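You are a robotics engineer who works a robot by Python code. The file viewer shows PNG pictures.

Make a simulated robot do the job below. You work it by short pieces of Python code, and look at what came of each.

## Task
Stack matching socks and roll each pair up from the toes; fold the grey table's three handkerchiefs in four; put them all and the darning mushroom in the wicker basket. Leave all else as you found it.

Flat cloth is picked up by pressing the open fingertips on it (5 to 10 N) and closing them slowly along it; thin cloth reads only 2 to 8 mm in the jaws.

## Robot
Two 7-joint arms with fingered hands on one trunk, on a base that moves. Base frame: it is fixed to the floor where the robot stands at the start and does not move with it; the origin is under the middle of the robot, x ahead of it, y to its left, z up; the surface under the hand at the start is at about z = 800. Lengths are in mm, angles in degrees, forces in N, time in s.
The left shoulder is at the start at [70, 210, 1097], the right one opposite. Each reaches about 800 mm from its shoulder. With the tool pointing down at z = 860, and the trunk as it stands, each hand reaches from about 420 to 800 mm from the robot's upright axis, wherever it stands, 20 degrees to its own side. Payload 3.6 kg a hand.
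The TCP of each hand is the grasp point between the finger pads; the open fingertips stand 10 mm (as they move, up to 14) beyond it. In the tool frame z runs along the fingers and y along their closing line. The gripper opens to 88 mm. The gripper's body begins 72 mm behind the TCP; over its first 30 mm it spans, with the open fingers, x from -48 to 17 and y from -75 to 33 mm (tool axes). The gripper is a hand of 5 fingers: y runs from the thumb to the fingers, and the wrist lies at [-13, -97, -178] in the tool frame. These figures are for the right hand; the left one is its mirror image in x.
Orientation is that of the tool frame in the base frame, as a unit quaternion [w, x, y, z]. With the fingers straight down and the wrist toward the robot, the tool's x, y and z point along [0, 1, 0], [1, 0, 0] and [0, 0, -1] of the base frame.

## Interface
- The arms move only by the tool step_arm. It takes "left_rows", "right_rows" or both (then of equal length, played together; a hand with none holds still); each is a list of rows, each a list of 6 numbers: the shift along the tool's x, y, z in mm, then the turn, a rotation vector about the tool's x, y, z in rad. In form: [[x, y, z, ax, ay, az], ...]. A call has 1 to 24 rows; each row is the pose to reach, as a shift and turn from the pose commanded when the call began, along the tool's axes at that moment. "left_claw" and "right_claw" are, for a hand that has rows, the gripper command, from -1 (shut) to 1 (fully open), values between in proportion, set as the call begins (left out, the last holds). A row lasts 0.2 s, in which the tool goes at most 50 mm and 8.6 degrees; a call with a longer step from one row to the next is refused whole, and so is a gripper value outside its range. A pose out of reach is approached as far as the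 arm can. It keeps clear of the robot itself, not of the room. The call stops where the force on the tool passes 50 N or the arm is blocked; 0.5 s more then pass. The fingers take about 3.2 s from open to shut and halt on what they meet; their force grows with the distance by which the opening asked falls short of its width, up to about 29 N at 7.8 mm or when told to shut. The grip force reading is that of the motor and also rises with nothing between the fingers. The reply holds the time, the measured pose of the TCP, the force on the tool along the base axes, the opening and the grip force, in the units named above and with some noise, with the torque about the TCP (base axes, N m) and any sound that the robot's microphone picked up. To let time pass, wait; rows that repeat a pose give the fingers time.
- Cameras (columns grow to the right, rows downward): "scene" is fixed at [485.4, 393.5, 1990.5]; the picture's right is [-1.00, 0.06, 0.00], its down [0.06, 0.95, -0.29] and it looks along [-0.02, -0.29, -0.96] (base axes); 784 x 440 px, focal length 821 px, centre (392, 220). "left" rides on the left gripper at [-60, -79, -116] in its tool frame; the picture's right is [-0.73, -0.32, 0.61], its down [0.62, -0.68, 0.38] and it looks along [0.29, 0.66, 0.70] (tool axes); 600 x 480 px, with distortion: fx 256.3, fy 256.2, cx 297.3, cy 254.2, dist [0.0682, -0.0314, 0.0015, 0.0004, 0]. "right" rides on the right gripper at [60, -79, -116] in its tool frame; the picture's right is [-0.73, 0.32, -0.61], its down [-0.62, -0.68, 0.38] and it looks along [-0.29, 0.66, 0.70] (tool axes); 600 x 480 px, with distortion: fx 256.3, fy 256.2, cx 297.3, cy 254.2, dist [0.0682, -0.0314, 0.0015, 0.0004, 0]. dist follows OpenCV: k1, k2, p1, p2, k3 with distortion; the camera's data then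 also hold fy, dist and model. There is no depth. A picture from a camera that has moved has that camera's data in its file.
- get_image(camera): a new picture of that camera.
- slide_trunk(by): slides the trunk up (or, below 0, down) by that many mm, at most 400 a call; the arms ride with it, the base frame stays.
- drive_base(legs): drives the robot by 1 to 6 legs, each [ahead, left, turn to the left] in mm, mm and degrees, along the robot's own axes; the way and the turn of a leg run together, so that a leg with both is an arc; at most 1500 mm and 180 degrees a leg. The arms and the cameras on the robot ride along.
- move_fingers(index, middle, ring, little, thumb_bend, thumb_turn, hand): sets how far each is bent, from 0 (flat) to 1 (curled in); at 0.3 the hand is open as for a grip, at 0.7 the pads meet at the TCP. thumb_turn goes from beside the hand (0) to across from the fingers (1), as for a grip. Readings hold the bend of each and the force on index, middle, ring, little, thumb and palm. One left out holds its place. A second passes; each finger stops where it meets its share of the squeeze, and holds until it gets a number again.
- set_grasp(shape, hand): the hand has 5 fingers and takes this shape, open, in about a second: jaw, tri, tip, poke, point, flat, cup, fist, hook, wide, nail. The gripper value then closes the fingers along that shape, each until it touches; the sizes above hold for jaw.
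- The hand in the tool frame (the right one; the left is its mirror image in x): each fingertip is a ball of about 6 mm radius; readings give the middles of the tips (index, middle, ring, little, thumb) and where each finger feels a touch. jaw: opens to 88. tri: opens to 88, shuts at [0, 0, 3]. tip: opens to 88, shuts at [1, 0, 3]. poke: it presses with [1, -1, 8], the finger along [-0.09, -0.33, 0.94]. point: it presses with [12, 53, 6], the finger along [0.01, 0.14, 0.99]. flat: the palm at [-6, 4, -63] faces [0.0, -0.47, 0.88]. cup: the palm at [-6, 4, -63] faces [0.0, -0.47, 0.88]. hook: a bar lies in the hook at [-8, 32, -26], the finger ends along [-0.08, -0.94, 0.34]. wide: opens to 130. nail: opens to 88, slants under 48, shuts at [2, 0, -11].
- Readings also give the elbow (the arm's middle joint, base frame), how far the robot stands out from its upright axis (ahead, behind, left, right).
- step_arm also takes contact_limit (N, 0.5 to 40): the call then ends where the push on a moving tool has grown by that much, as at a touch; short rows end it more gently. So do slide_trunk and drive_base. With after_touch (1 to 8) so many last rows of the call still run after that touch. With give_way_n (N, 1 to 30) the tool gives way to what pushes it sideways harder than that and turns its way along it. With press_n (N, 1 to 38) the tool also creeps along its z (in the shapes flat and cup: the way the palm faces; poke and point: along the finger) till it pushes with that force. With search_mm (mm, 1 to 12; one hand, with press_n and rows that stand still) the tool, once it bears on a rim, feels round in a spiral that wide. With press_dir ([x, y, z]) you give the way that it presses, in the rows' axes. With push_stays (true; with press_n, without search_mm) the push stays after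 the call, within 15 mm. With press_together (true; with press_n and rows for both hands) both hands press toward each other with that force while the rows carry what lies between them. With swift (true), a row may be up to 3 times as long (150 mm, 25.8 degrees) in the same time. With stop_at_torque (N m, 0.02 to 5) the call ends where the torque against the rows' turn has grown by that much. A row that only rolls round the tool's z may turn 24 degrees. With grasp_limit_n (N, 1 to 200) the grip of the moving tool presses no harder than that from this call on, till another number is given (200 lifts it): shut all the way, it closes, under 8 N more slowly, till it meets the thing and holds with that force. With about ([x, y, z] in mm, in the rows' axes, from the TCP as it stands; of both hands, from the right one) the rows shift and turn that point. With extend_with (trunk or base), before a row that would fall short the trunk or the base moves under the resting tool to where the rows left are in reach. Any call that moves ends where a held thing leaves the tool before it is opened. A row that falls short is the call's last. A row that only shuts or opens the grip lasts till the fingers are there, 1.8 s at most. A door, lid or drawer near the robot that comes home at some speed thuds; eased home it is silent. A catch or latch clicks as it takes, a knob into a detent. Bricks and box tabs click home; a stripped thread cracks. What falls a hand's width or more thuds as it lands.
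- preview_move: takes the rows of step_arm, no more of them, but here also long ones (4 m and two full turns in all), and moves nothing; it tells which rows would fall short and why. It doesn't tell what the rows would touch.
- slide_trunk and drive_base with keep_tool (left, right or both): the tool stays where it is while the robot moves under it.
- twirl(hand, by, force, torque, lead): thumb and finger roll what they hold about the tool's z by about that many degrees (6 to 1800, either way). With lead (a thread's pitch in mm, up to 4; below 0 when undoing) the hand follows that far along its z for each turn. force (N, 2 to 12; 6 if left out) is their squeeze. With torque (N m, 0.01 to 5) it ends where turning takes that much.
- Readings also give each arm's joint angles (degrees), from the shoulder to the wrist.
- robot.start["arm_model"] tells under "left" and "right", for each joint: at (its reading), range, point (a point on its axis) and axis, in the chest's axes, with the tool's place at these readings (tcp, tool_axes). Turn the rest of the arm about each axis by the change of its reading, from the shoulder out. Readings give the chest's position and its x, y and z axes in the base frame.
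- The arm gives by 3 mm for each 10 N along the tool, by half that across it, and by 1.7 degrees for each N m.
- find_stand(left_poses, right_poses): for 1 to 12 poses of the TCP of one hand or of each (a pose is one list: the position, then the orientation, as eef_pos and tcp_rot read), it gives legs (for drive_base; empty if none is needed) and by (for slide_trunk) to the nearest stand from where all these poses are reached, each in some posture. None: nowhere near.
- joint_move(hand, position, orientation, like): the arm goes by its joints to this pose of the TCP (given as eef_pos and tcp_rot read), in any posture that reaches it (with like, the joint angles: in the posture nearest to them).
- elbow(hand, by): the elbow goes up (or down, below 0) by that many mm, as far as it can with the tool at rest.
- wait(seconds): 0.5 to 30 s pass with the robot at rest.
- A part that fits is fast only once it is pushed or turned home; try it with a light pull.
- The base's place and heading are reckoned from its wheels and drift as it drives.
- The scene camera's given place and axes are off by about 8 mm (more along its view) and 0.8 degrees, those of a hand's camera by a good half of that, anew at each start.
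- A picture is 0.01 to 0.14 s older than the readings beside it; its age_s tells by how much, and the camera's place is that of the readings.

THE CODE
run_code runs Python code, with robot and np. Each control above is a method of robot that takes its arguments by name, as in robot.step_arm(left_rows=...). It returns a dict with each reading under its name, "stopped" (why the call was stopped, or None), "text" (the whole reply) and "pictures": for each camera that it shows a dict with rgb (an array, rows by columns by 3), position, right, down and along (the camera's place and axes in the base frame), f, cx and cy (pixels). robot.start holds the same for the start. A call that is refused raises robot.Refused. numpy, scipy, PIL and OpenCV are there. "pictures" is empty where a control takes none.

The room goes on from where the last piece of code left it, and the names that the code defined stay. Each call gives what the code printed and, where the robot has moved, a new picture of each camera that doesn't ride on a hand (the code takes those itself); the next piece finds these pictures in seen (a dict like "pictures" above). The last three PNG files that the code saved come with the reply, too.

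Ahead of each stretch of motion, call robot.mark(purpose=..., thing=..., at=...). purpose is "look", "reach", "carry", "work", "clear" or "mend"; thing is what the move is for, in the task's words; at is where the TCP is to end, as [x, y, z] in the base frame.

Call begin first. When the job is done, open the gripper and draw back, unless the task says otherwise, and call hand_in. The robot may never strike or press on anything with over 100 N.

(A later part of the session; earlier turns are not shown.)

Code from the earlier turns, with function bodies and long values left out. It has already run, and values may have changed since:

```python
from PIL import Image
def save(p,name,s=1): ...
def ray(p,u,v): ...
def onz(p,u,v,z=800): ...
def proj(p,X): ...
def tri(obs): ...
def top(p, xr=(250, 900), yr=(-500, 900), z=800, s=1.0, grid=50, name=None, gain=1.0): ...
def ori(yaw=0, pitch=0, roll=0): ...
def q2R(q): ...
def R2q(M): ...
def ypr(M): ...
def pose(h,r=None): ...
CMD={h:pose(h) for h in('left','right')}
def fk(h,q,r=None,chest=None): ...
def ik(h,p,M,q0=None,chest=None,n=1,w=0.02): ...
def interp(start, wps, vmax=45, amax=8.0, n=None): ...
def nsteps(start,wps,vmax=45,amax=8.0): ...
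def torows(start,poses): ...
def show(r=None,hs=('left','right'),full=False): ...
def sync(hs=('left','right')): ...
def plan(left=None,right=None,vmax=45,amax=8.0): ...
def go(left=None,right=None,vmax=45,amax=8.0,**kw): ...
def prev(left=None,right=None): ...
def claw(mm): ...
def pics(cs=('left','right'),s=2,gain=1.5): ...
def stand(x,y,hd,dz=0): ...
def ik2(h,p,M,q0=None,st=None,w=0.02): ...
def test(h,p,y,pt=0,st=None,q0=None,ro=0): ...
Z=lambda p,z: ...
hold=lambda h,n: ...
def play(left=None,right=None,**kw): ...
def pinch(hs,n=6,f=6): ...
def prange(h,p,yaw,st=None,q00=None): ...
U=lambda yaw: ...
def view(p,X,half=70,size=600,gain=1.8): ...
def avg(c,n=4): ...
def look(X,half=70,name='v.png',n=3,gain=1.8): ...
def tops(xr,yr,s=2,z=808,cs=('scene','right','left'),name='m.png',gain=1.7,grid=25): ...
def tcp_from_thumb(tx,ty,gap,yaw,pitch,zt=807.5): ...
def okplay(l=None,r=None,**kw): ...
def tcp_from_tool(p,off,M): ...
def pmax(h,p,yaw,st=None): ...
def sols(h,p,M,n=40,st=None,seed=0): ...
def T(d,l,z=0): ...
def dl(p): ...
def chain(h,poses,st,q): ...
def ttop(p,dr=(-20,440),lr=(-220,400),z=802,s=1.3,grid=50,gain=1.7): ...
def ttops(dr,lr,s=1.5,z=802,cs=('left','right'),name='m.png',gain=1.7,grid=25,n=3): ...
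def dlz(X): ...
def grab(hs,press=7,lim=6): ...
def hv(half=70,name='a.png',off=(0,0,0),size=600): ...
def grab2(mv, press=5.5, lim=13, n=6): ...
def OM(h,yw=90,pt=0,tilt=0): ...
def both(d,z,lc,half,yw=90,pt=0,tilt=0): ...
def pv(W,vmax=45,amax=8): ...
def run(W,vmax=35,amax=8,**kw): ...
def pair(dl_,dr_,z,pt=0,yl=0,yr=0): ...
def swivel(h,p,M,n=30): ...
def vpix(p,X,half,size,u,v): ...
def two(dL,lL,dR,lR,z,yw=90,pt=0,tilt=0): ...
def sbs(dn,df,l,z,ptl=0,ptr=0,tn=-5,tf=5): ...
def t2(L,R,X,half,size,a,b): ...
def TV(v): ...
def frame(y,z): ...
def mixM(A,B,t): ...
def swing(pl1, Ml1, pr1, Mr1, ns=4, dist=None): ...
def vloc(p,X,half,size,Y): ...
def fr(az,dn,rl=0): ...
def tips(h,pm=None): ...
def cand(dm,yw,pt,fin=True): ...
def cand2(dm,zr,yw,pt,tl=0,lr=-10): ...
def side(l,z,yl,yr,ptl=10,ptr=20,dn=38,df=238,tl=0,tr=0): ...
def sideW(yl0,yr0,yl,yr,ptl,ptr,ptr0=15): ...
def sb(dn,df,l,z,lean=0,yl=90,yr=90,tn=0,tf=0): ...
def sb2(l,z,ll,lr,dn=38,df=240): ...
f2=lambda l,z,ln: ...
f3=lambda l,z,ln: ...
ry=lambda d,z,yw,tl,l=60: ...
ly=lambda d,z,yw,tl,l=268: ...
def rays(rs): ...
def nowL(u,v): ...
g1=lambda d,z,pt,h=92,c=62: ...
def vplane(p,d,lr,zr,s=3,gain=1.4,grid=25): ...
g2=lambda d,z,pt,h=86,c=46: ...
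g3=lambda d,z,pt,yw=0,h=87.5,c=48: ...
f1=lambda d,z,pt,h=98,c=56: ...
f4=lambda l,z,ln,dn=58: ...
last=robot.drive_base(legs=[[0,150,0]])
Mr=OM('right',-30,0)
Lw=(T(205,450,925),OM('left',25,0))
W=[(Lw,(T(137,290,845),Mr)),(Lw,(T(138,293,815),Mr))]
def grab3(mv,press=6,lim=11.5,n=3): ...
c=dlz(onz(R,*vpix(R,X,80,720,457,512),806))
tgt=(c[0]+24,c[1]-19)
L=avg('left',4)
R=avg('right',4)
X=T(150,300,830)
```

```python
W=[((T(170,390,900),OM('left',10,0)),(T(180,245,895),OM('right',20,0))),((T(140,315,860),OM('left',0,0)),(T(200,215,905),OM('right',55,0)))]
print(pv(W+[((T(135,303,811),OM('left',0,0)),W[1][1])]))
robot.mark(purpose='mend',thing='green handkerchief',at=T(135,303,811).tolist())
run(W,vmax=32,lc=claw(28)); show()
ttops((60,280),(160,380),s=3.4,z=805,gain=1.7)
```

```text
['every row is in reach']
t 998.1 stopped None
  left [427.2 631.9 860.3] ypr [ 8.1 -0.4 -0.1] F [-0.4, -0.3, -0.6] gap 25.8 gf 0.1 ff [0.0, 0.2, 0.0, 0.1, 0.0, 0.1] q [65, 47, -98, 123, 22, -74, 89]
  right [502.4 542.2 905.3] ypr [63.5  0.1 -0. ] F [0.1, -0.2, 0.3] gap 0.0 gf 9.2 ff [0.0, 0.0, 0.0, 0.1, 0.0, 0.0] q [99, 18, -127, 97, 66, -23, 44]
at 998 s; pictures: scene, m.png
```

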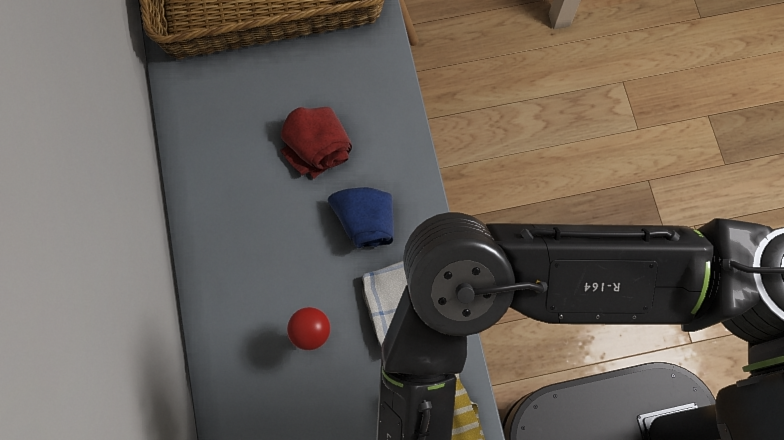

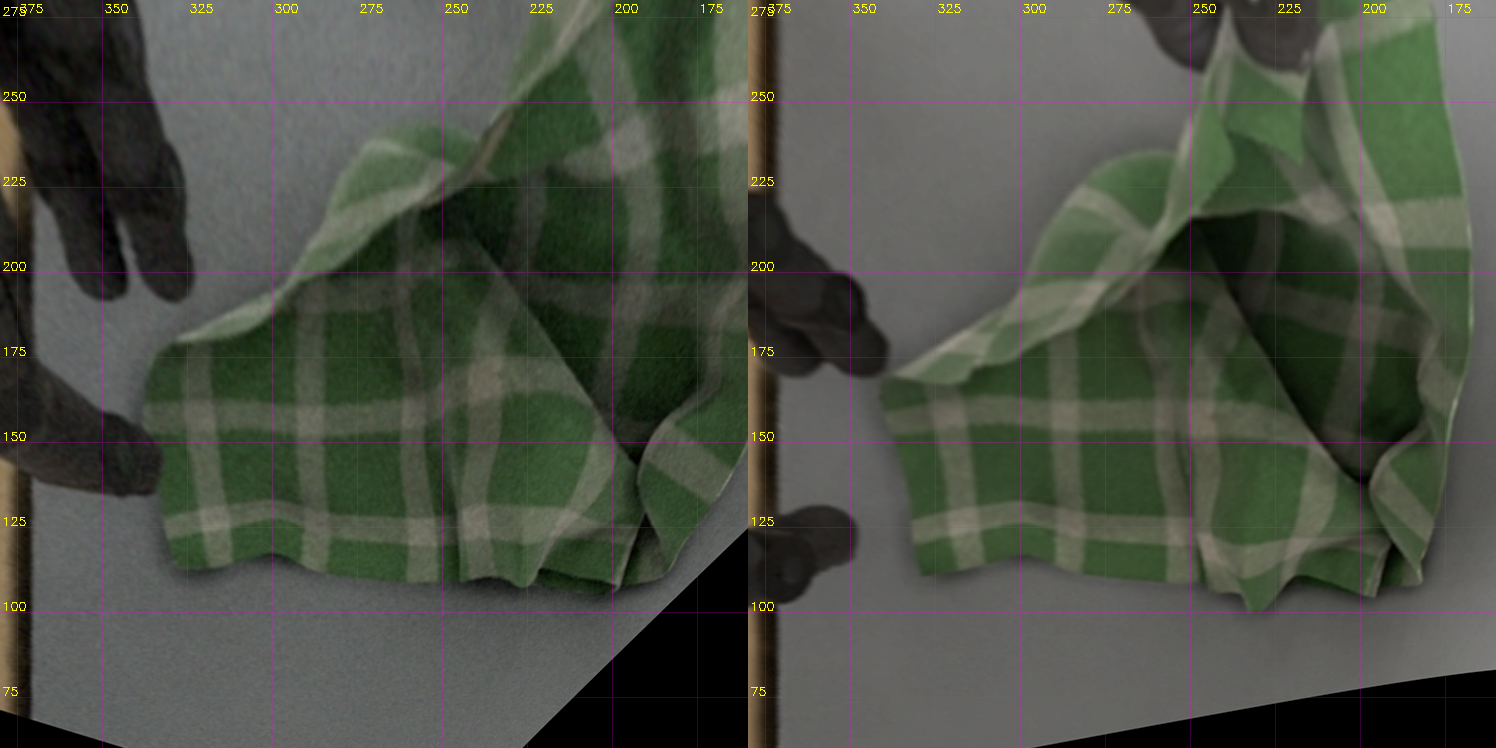

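```python
Ml=OM('left',0,0)
okplay(interp(CMD['left'],[(T(135,314,835),Ml),(T(135,314,812),Ml)],n=[2,2]),None,lc=claw(29))
grab3({'left':(0,0,0)},press=6.5,lim=12,n=3); show(hs=('left',),full=True)
W=[((T(135,314,828),Ml),(T(200,215,912),OM('right',55,0))),((T(140,325,875),OM('left',15,0)),(T(195,205,930),OM('right',55,0)))]
run(W,vmax=25,grasp_limit_n=9); show()
hv(75,off=(0,0,-30),size=720)
```

```text
[('left', 809.7, 7.5)]
t 1003.3 stopped None
  left [422.4 629.7 810.4] ypr [8.5 0.2 0. ] F [-1.3, -0.1, 6.6] gap 0.0 gf 12.1 ff [0.0, 0.0, 0.0, 0.1, 0.1, 0.0] q [60, 45, -100, 116, 16, -70, 92]
    tips [[-6.4, -4.2, 1.2], [5.9, 0.4, 3.8], [21.4, -5.0, -53.6], [30.7, -5.0, -58.1], [1.0, -8.1, 4.7]] bend [0.72, 0.71, 1.0, 1.0, 0.7, 1.0] elbow [210.0, 878.0, 1090.0]
t 1005.0 stopped None
  left [425.7 642.2 875.5] ypr [-6.6 -0.2  0. ] F [-0.3, 0.7, -0.4] gap 0.0 gf 9.1 ff [0.1, 0.1, 0.0, 0.1, 0.0, 0.1] q [68, 54, -99, 124, 27, -61, 74]
  right [497.8 531.  930. ] ypr [63.4 -0.3  0.2] F [0.2, 0.2, -0.2] gap 0.0 gf 8.4 ff [0.0, 0.0, 0.0, 0.1, 0.1, 0.1] q [103, 21, -126, 101, 68, -24, 43]
at 1005 s; pictures: scene, a.png
```

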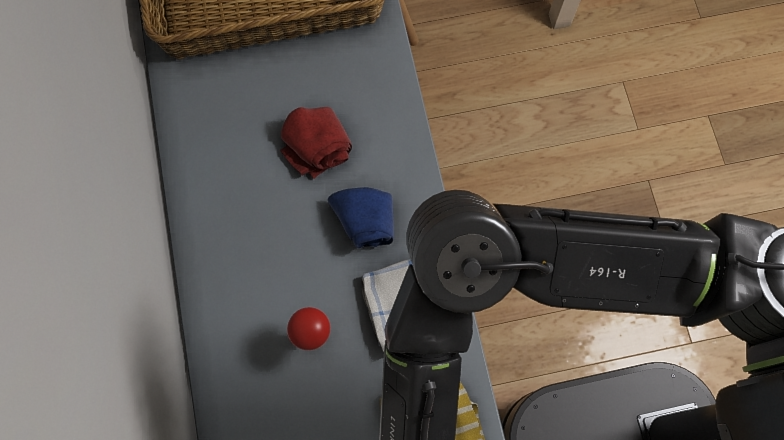

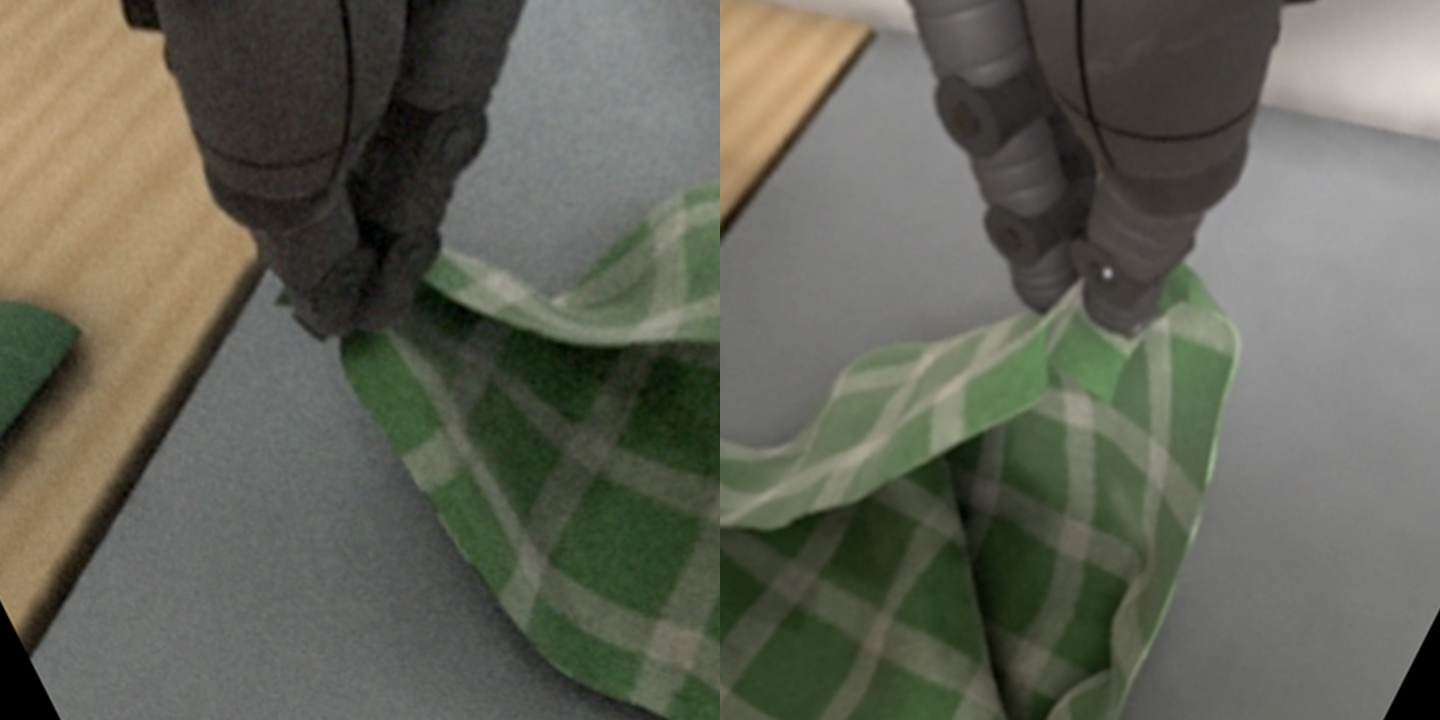

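```python
gb=lambda d,z,h,tl,yl=70,yr=62,c=218: ((T(d,c+h,z),OM('left',yl,0,tl)),(T(d,c-h,z),OM('right',yr,0,tl)))
Wl=[gb(150,985,76,0,45,58,240),gb(90,1062,83,5),gb(28,1058,85,10)]
Ws=[gb(40,1028,86,10),gb(88,992,86,12),gb(172,910,86,17),gb(250,832,86,22),gb(263,820,86,24)]
print(pv(Wl+Ws))
robot.mark(purpose='mend',thing='green handkerchief',at=Ws[-1][0][0].tolist())
run(Wl,vmax=28); show()
L=avg('left',4);R=avg('right',4); X=T(28,218,950)
Image.fromarray(np.hstack([view(L,X,170,760,2.0),view(R,X,170,760,1.6)])).save('v.png')
print(dlz(L['position']),dlz(R['position']))
```

```text
['every row is in reach']
t 1007.8 stopped None
  left [ 319.5  605.  1058.3] ypr [-62.1   3.6  -9.5] F [0.1, 0.1, -0.5] gap 0.0 gf 9.0 ff [0.0, 0.0, 0.0, 0.1, 0.0, 0.1] q [98, 66, -93, 136, 104, -57, 0]
  right [ 343.1  435.4 1057.6] ypr [70.7  4.8  8.9] F [0.5, 0.2, 0.8] gap 0.0 gf 8.8 ff [0.1, 0.0, 0.0, 0.0, 0.0, 0.0] q [127, 45, -124, 138, 96, -35, 28]
[ -31.4  357.4 1187.9] [ -40.4   91.4 1188.4]
at 1010 s; pictures: scene, v.png
```

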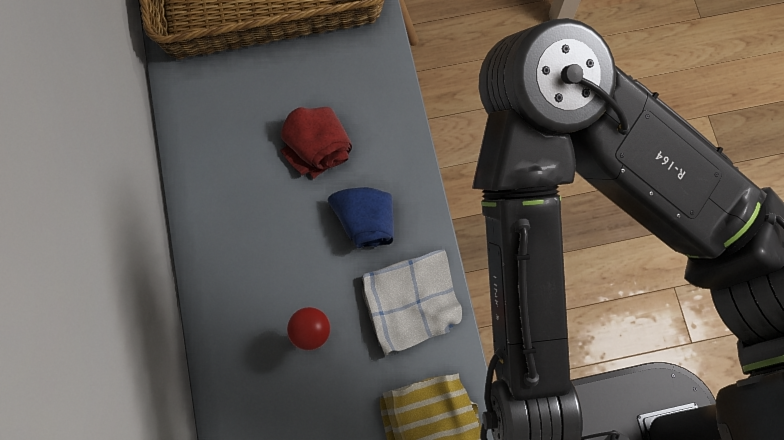

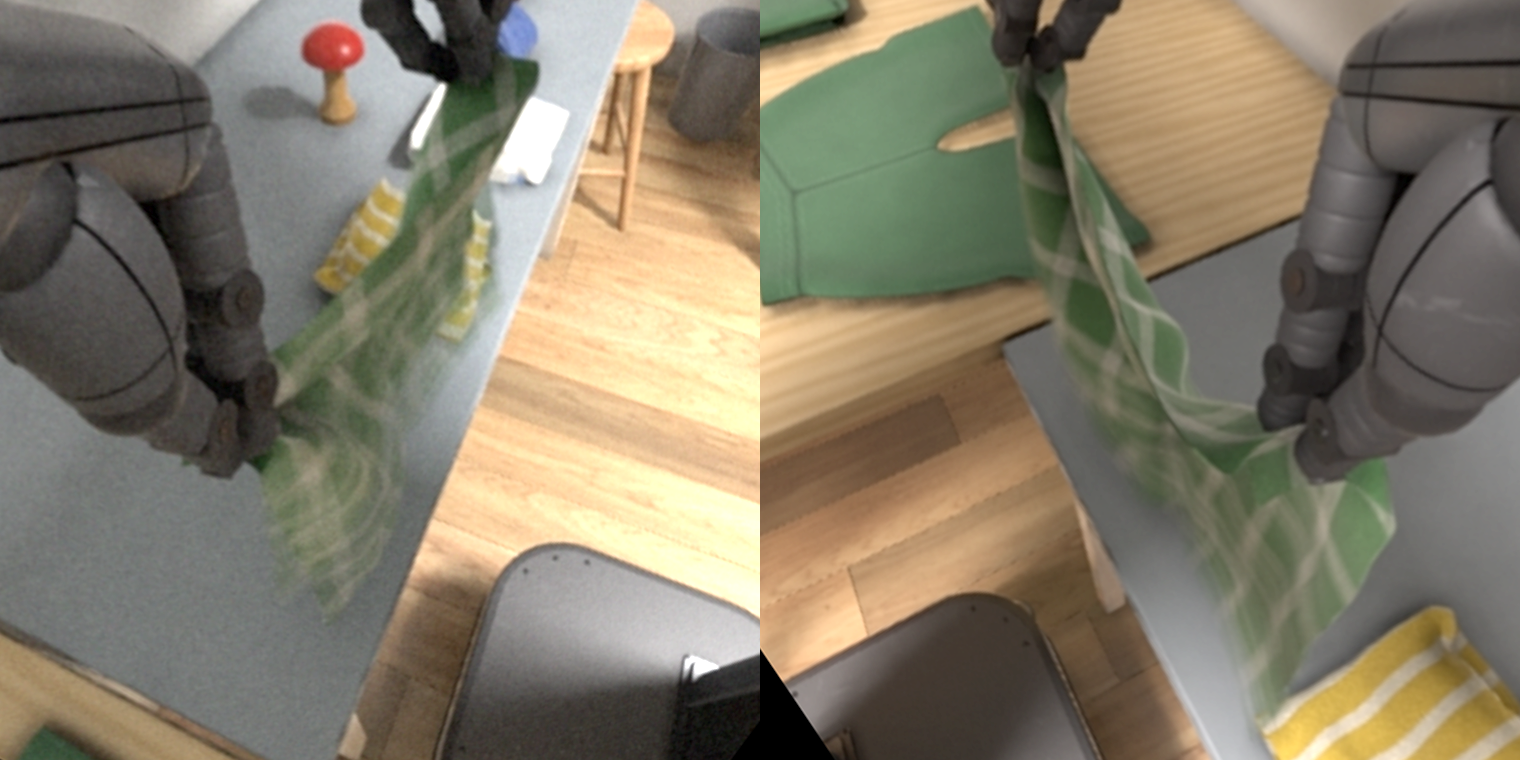

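```python
rows=[gb(28,1058,h_,10) for h_ in (87,89,91,93,95,97)]
okplay([w[0] for w in rows],[w[1] for w in rows],contact_limit=3); show()
print(np.linalg.norm(pose('left')[0]-pose('right')[0]))
L=avg('left',3);R=avg('right',3); X=T(28,218,950)
Image.fromarray(np.hstack([view(L,X,170,760,2.0),view(R,X,170,760,1.6)])).save('v.png')
```

```text
STOP stopped in row 6 (left hand): the force on the tool changed by as much as was asked; the commanded pose now lies on the row's line, as far along as the tool got
t 1012.1 stopped stopped in row 6 (left hand): the force on the tool changed by as much as was asked; the commanded pose now lies on the row's line, as far along as the tool got
  left [ 316.9  615.4 1058. ] ypr [-62.1   3.6  -9.6] F [-0.1, -1.8, 0.0] gap 0.0 gf 9.0 ff [0.0, 0.0, 0.1, 0.0, 0.0, 0.1] q [98, 68, -93, 136, 106, -58, -2]
  right [ 345.   425.4 1058.5] ypr [70.7  4.8  8.9] F [0.2, 2.3, 0.4] gap 0.0 gf 8.6 ff [0.1, 0.1, 0.0, 0.0, 0.0, 0.0] q [127, 48, -124, 138, 98, -36, 25]
192.06733194377435
at 1012 s; pictures: scene, v.png
```

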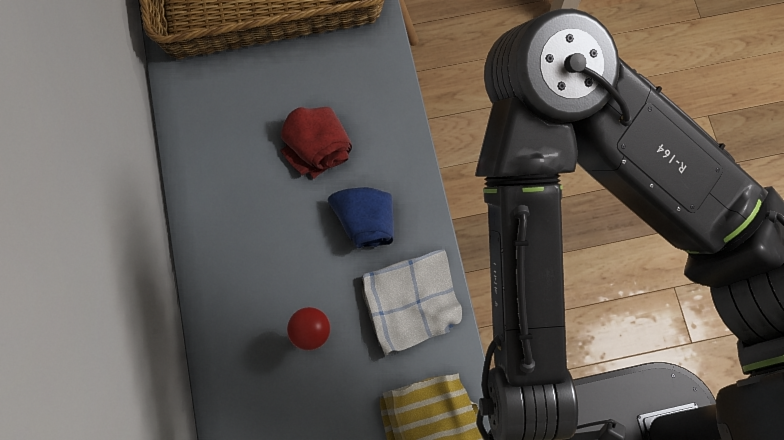

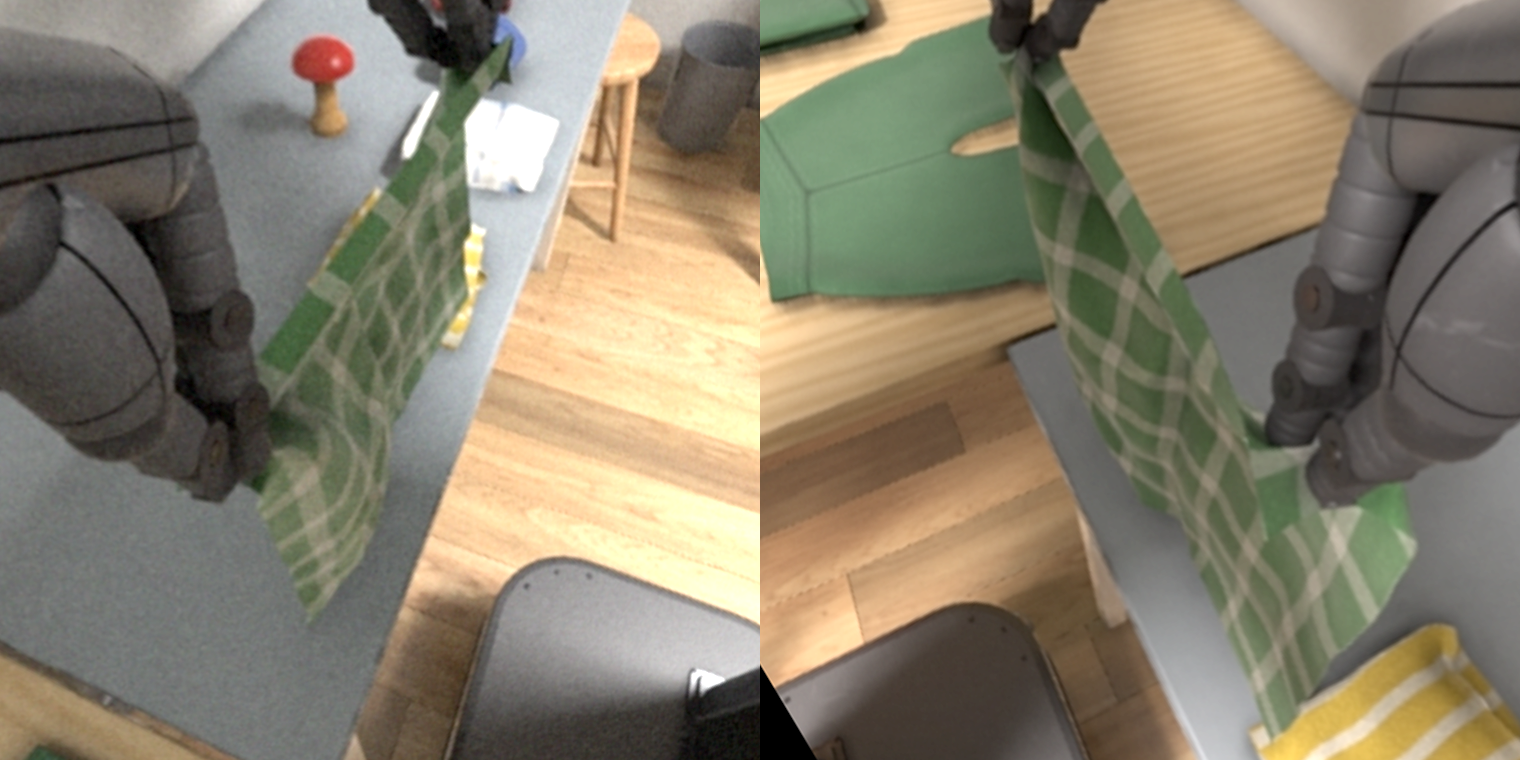

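```python
h=94.5
Ws=[gb(24,1034,h,10),gb(62,1016,h,12),gb(105,980,h,14),gb(176,910,h,18),gb(251,832,h,23),gb(263,820,h,25)]
run(Ws,vmax=28); show()
hv(70,off=tuple(TV((-15,0,-8))),size=720)
rows=[gb(263,820,h,25),gb(264,820,h+2,24),gb(267,821,h+5,22),gb(270,826,h+7,20),gb(270,838,h+7,17),gb(266,858,h+7,13),gb(255,882,h+5,8)]
robot.mark(purpose='clear',thing='green handkerchief',at=rows[-1][0][0].tolist())
okplay([w[0] for w in rows],[w[1] for w in rows],lc=claw(28),rc=claw(28)); show()
ttops((-10,320),(40,380),s=2.2,z=804,gain=1.7)
```

```text
t 1016.8 stopped None
  left [552.1 647.7 819.6] ypr [-63.1   8.2 -23.4] F [-1.3, -0.4, 0.0] gap 0.0 gf 9.2 ff [0.1, 0.0, 0.0, 0.0, 0.0, 0.0] q [68, 7, -89, 13, 123, -77, -68]
  right [577.2 461.1 819.9] ypr [72.8 11.3 22.2] F [0.3, 1.1, 0.4] gap 0.0 gf 9.4 ff [0.1, 0.0, 0.0, 0.0, 0.1, 0.0] q [72, 12, -104, 36, 130, -60, -46]
t 1019.6 stopped None
  left [539.5 651.5 882.7] ypr [-61.8   2.8  -7.7] F [-0.5, -0.1, -0.2] gap 27.4 gf 0.0 ff [0.0, 0.0, 0.0, 0.0, 0.0, 0.1] q [76, 37, -95, 72, 114, -52, -46]
  right [570.2 454.8 881.9] ypr [70.5  3.8  7.1] F [0.4, 0.1, 0.1] gap 29.3 gf 0.0 ff [0.0, 0.0, 0.0, 0.0, 0.0, 0.0] q [88, 28, -115, 76, 118, -35, -28]
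at 1020 s; pictures: scene, a.png, m.png
```

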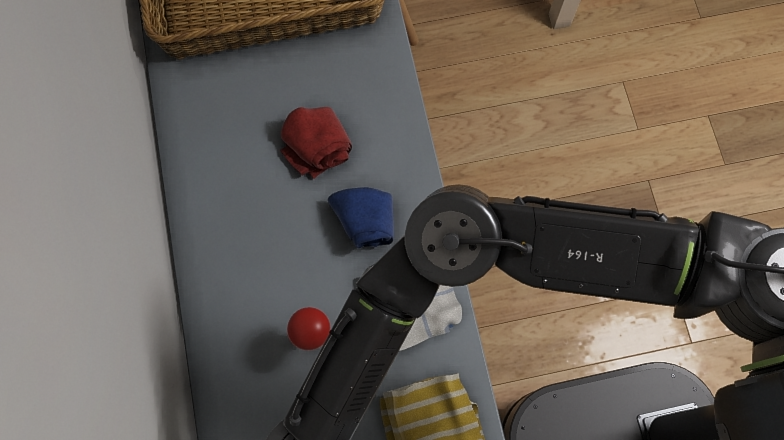

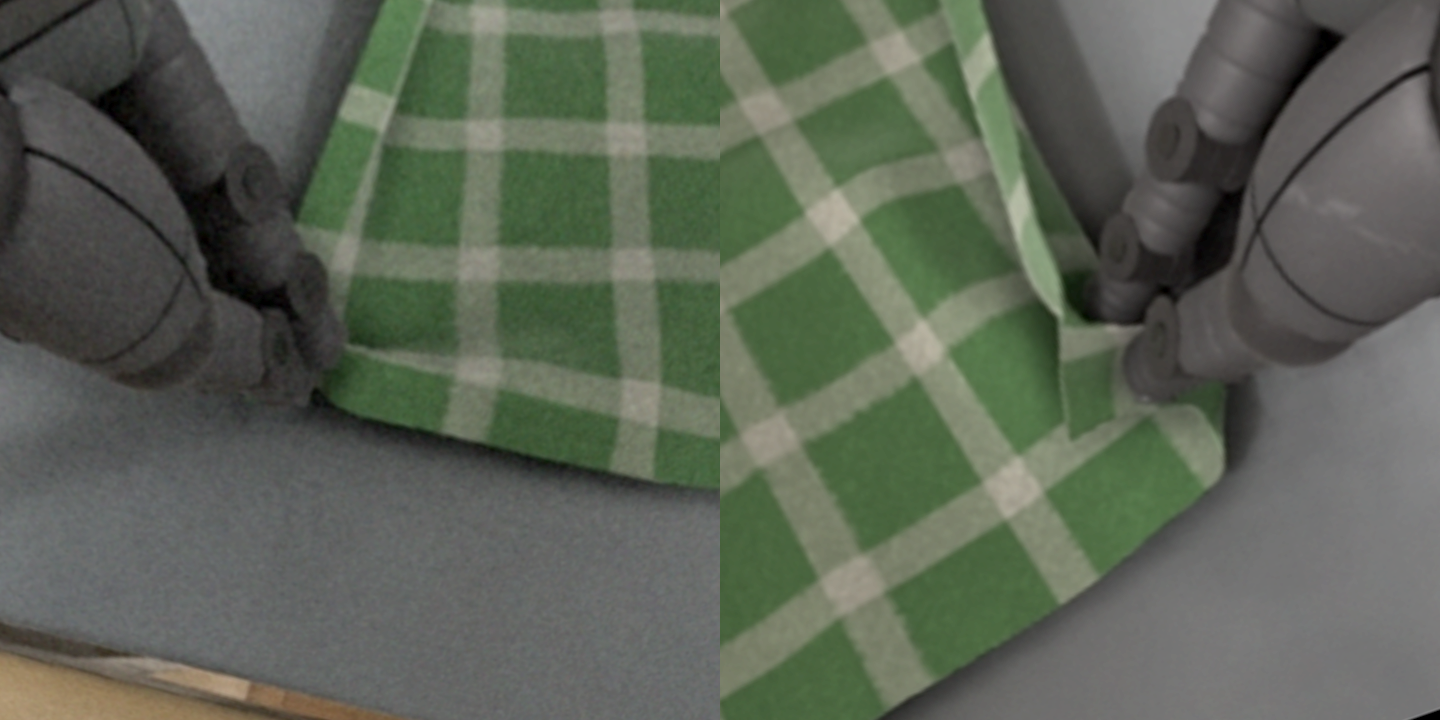

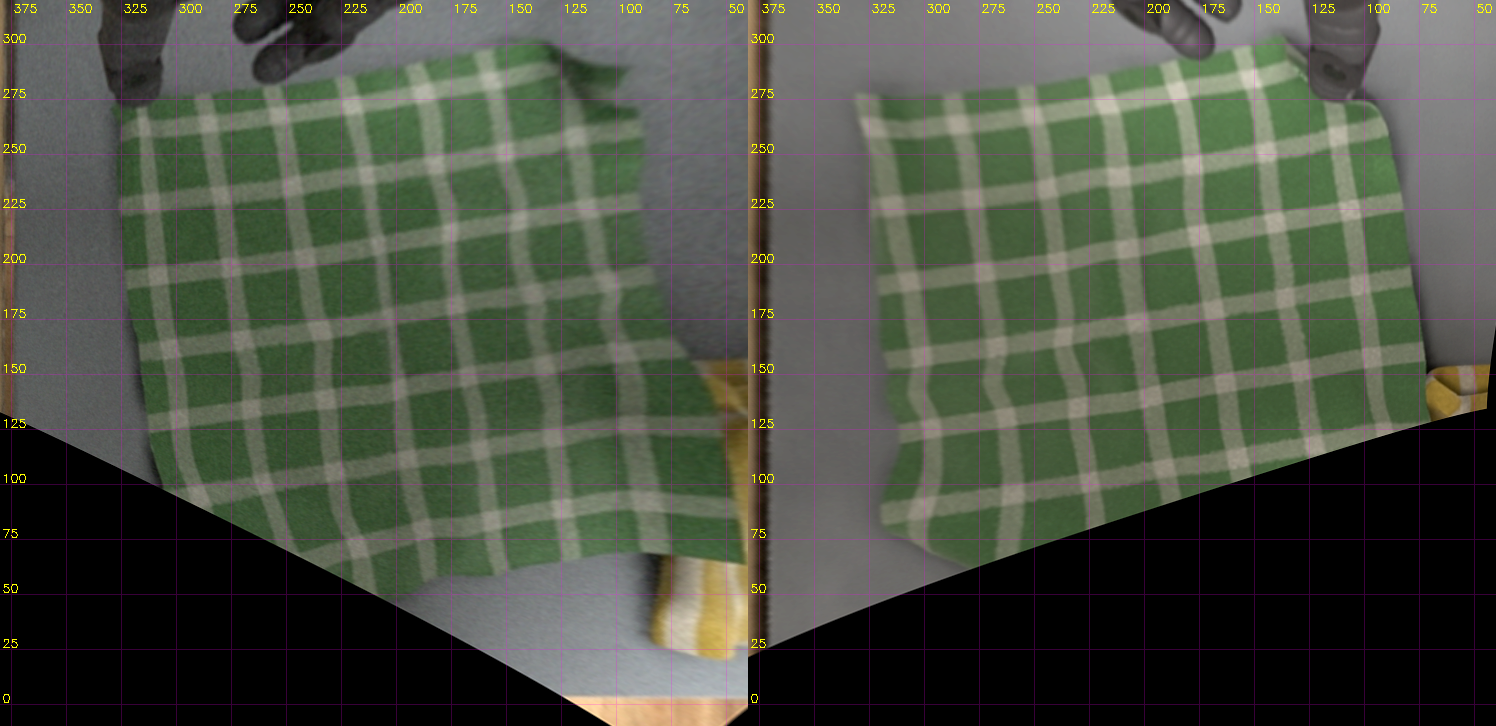

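```python
robot.mark(purpose='reach',thing='green handkerchief',at=T(161,299,812).tolist())
W=[pair((161,299),(185,100),865,0,7,7)]
print(pv(W)); run(W,vmax=42); show()
ttops((60,320),(40,360),s=2.35,z=804,gain=1.7)
```

```text
['every row is in reach']
t 1022.3 stopped None
  left [449.5 619.5 865.8] ypr [15.4 -0.2 -0.1] F [-0.7, 0.6, -0.5] gap 27.4 gf 0.0 ff [0.0, 0.0, 0.1, 0.0, 0.1, 0.1] q [73, 40, -105, 118, 28, -77, 100]
  right [503.6 425.3 865.2] ypr [15.4 -0.3 -0. ] F [0.9, 0.3, 0.9] gap 29.3 gf 0.1 ff [0.0, 0.0, 0.0, 0.0, 0.0, 0.1] q [84, 35, -116, 112, 31, -62, 95]
at 1022 s; pictures: scene, m.png
```

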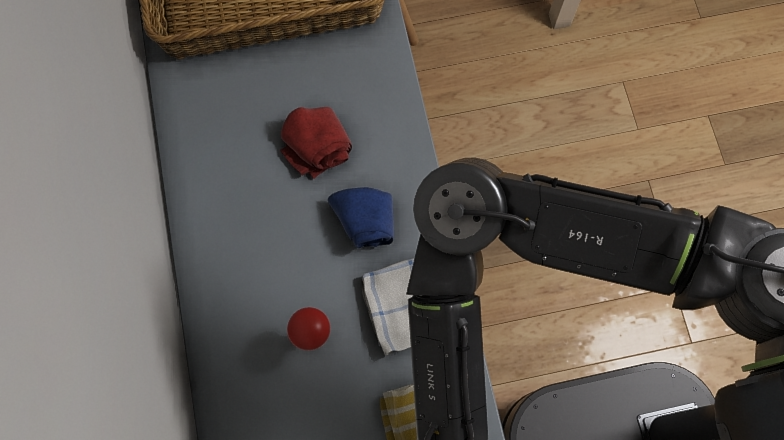

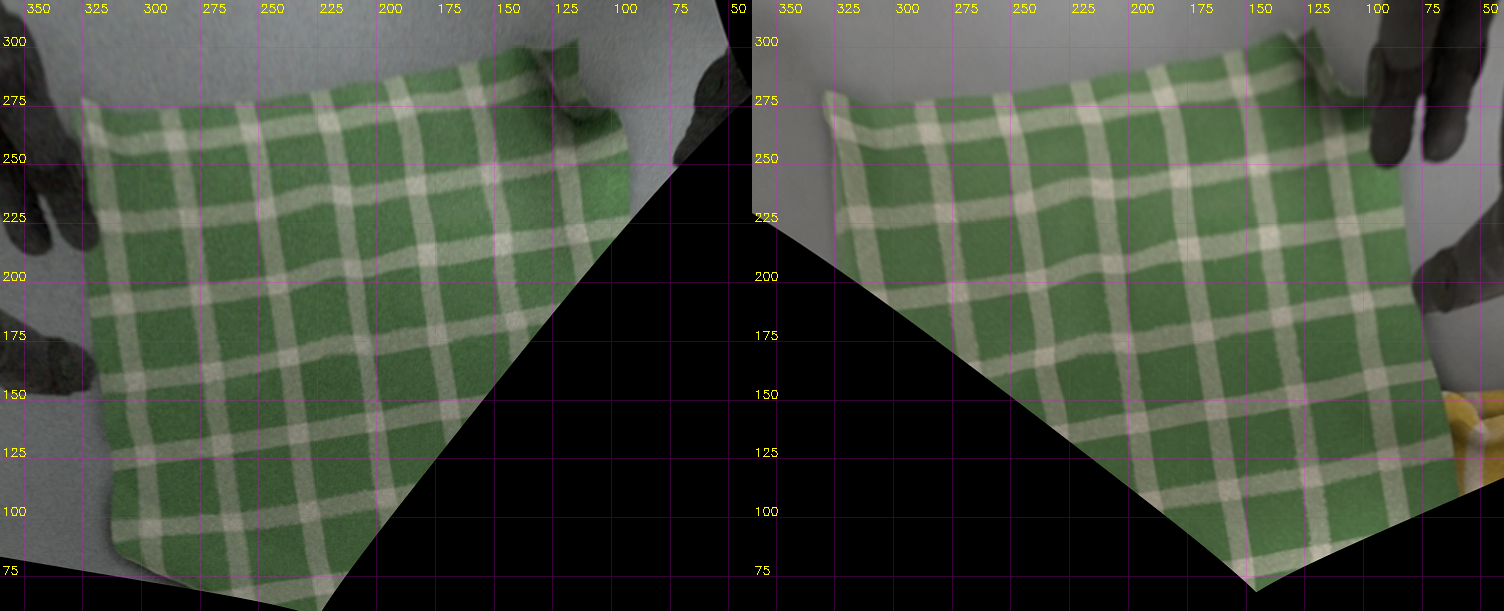

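```python
run([pair((156,299),(185,100),812.5,0,7,7)],vmax=20,lc=claw(27),rc=claw(27))
robot.mark(purpose='work',thing='green handkerchief',at=T(250,315,818).tolist())
grab3({'left':(0,0,0),'right':(0,0,0)},press=6,lim=11.5,n=3); show()
run([pair((156,299),(185,101),826,0,7,7),pair((152,305),(174,107),862,2,5,5)],vmax=20,grasp_limit_n=8.5); show()
assert last['left_finger_force']>6 and last['right_finger_force']>6
f1=lambda d,z,pt,h=99,c=220: pair((d,c+h),(d,c-h),z,pt,0,0)
run([pair((135,315),(145,117),912,5,2,2),f1(100,960,8)],vmax=25); show()
hv(115,off=(0,0,-60),size=750)
```

```text
[('left', 809.7, 8.2), ('right', 810.0, 5.6)]
t 1029.0 stopped None
  left [446.  617.2 810. ] ypr [15.3  0.2  0. ] F [-0.1, -1.1, 7.7] gap 0.0 gf 11.7 ff [0.0, 0.0, 0.1, 0.0, 0.1, 0.1] q [66, 38, -106, 111, 21, -73, 101]
  right [502.3 426.4 810.7] ypr [15.4  0.2  0.3] F [-0.5, 1.3, 5.5] gap 0.0 gf 11.3 ff [0.0, 0.1, 0.0, 0.0, 0.1, 0.1] q [77, 32, -117, 105, 25, -58, 97]
t 1030.2 stopped None
  left [440.7 624.7 862.8] ypr [13.6  2.  -0.1] F [-0.6, 0.4, -0.4] gap 0.0 gf 8.1 ff [0.0, 0.0, 0.0, 0.0, 0.0, 0.0] q [72, 42, -104, 119, 29, -76, 96]
  right [491.6 430.9 862.9] ypr [13.8  2.1 -0.2] F [0.5, -0.1, 0.1] gap 0.0 gf 8.6 ff [0.0, 0.0, 0.1, 0.0, 0.0, 0.0] q [83, 34, -115, 112, 34, -65, 95]
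t 1032.4 stopped None
  left [387.9 631.  959.5] ypr [8.5 8.  0.1] F [-0.1, 0.1, -1.0] gap 0.0 gf 8.9 ff [0.0, 0.0, 0.1, 0.0, 0.0, 0.0] q [102, 47, -118, 135, 52, -72, 97]
  right [417.1 435.4 959.3] ypr [8.3 7.8 0.1] F [0.0, 0.2, 0.0] gap 0.0 gf 8.7 ff [0.0, 0.1, 0.1, 0.1, 0.0, 0.0] q [105, 30, -119, 130, 56, -73, 109]
at 1034 s; pictures: scene, a.png
```

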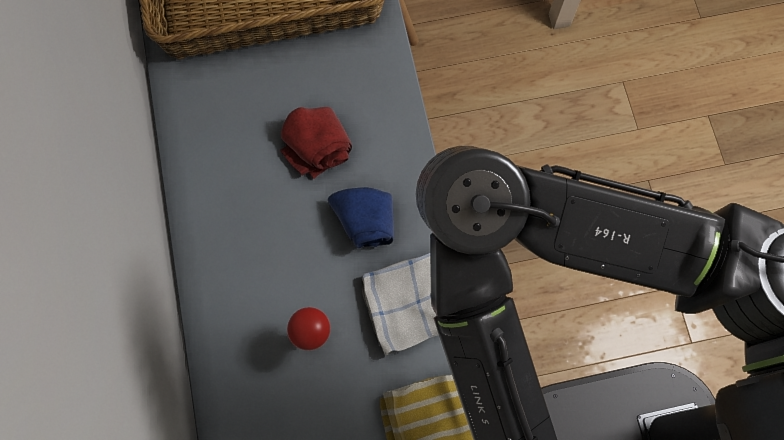

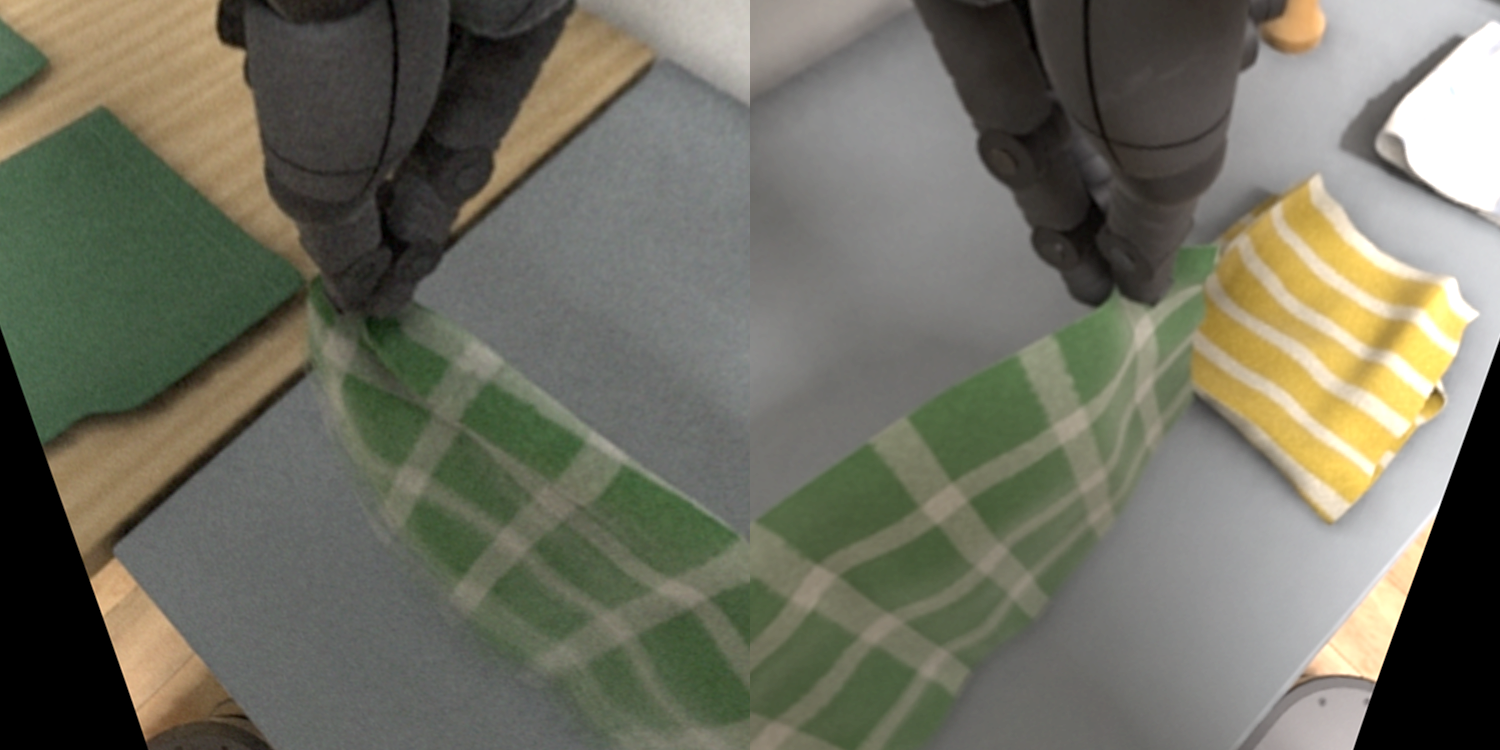

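```python
h=99
Ws=[f1(200,962,8,h),f1(283,948,6,h),f1(281,922,2,h),f1(245,910,-3,h),f1(212,896,-8,h),f1(172,857,-12,h),f1(140,827,-14,h),f1(129,818,-15,h)]
rows=[f1(129,818,-15,h),f1(128,819,-14,h),f1(125,820,-12,h),f1(121,823,-9,h),f1(119,833,-6,h),f1(122,852,-3,h),f1(130,875,0,h)]
print(pv(Ws+rows))
robot.mark(purpose='work',thing='green handkerchief',at=Ws[-1][0][0].tolist())
run(Ws,vmax=28); show()
robot.mark(purpose='clear',thing='green handkerchief',at=rows[-1][0][0].tolist())
okplay([w[0] for w in rows],[w[1] for w in rows],lc=claw(30),rc=claw(30)); show()
ttops((60,300),(60,380),s=2.35,z=805,gain=1.7)
```

```text
['every row is in reach']
t 1038.2 stopped None
  left [415.  634.1 818.3] ypr [  8.4 -15.   -0.1] F [-0.4, -0.1, 0.0] gap 0.0 gf 8.6 ff [0.0, 0.0, 0.1, 0.0, 0.0, 0.0] q [70, 42, -122, 122, -5, -77, 114]
  right [443.6 438.7 818.1] ypr [  8.3 -14.8  -0.3] F [0.3, 0.0, 0.6] gap 0.0 gf 8.1 ff [0.0, 0.1, 0.0, 0.1, 0.0, 0.0] q [89, 11, -144, 117, 14, -81, 142]
t 1040.5 stopped None
  left [418.  634.1 875.2] ypr [8.5 0.2 0. ] F [-0.5, 0.3, -1.5] gap 29.6 gf 0.1 ff [0.0, 0.0, 0.1, 0.1, 0.0, 0.1] q [83, 45, -117, 126, 26, -71, 101]
  right [446.7 438.2 875. ] ypr [8.5 0.1 0.2] F [0.3, -0.1, -0.1] gap 29.3 gf 0.1 ff [0.0, 0.0, 0.0, 0.1, 0.1, 0.0] q [100, 20, -135, 122, 35, -66, 126]
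at 1040 s; pictures: scene, m.png
```

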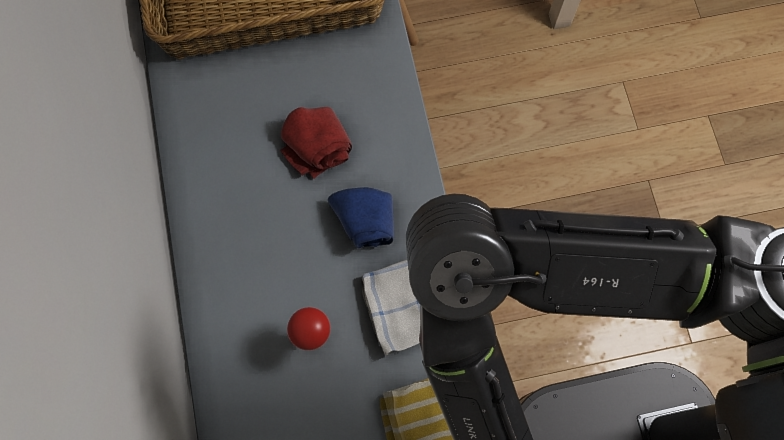

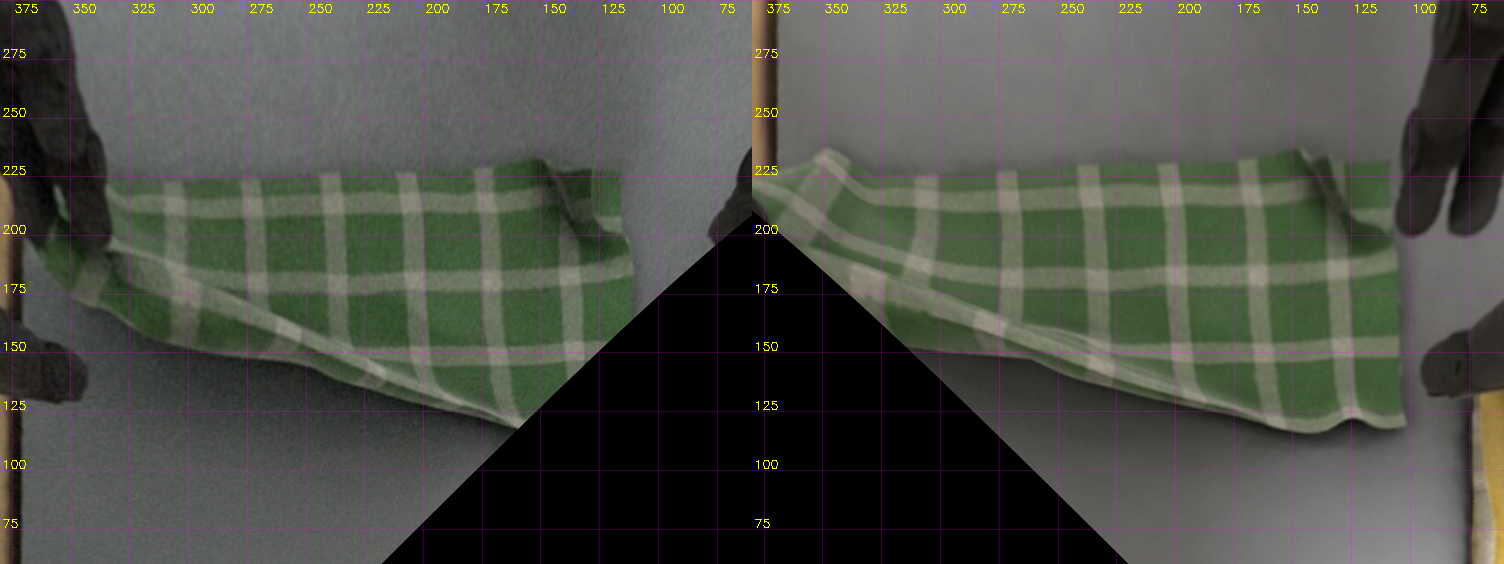

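```python
show(full=True)
```

```text
t 1040.5 stopped None
  left [418.  634.1 875.2] ypr [8.5 0.2 0. ] F [-0.5, 0.3, -1.5] gap 29.6 gf 0.1 ff [0.0, 0.0, 0.1, 0.1, 0.0, 0.1] q [83, 45, -117, 126, 26, -71, 101]
    tips [[-7.1, 20.9, 2.8], [6.4, 20.5, 2.3], [21.1, -6.3, -46.0], [30.1, -6.7, -51.8], [-0.8, -22.0, 2.9]] bend [0.56, 0.56, 0.95, 0.96, 0.57, 1.0] elbow [237.0, 886.0, 1174.0]
  right [446.7 438.2 875. ] ypr [8.5 0.1 0.2] F [0.3, -0.1, -0.1] gap 29.3 gf 0.1 ff [0.0, 0.0, 0.0, 0.1, 0.1, 0.0] q [100, 20, -135, 122, 35, -66, 126]
    tips [[7.3, 21.2, 3.5], [-7.3, 20.8, 2.7], [-21.0, -5.6, -47.0], [-30.1, -7.3, -52.0], [-0.3, -20.4, 2.6]] bend [0.56, 0.56, 0.95, 0.96, 0.57, 1.0] elbow [406.0, 198.0, 1248.0]
at 1040 s; pictures: none, as the robot has not moved
```

```python
pics(s=2,gain=1.6)
X=CMD['left'][0]+np.array([0,0,-30])
Image.fromarray(np.hstack([view(avg(c,4),X,110,700,1.8) for c in('left','right')])).save('v.png')
```

```text
at 1040 s; pictures: left.png, right.png, v.png
```

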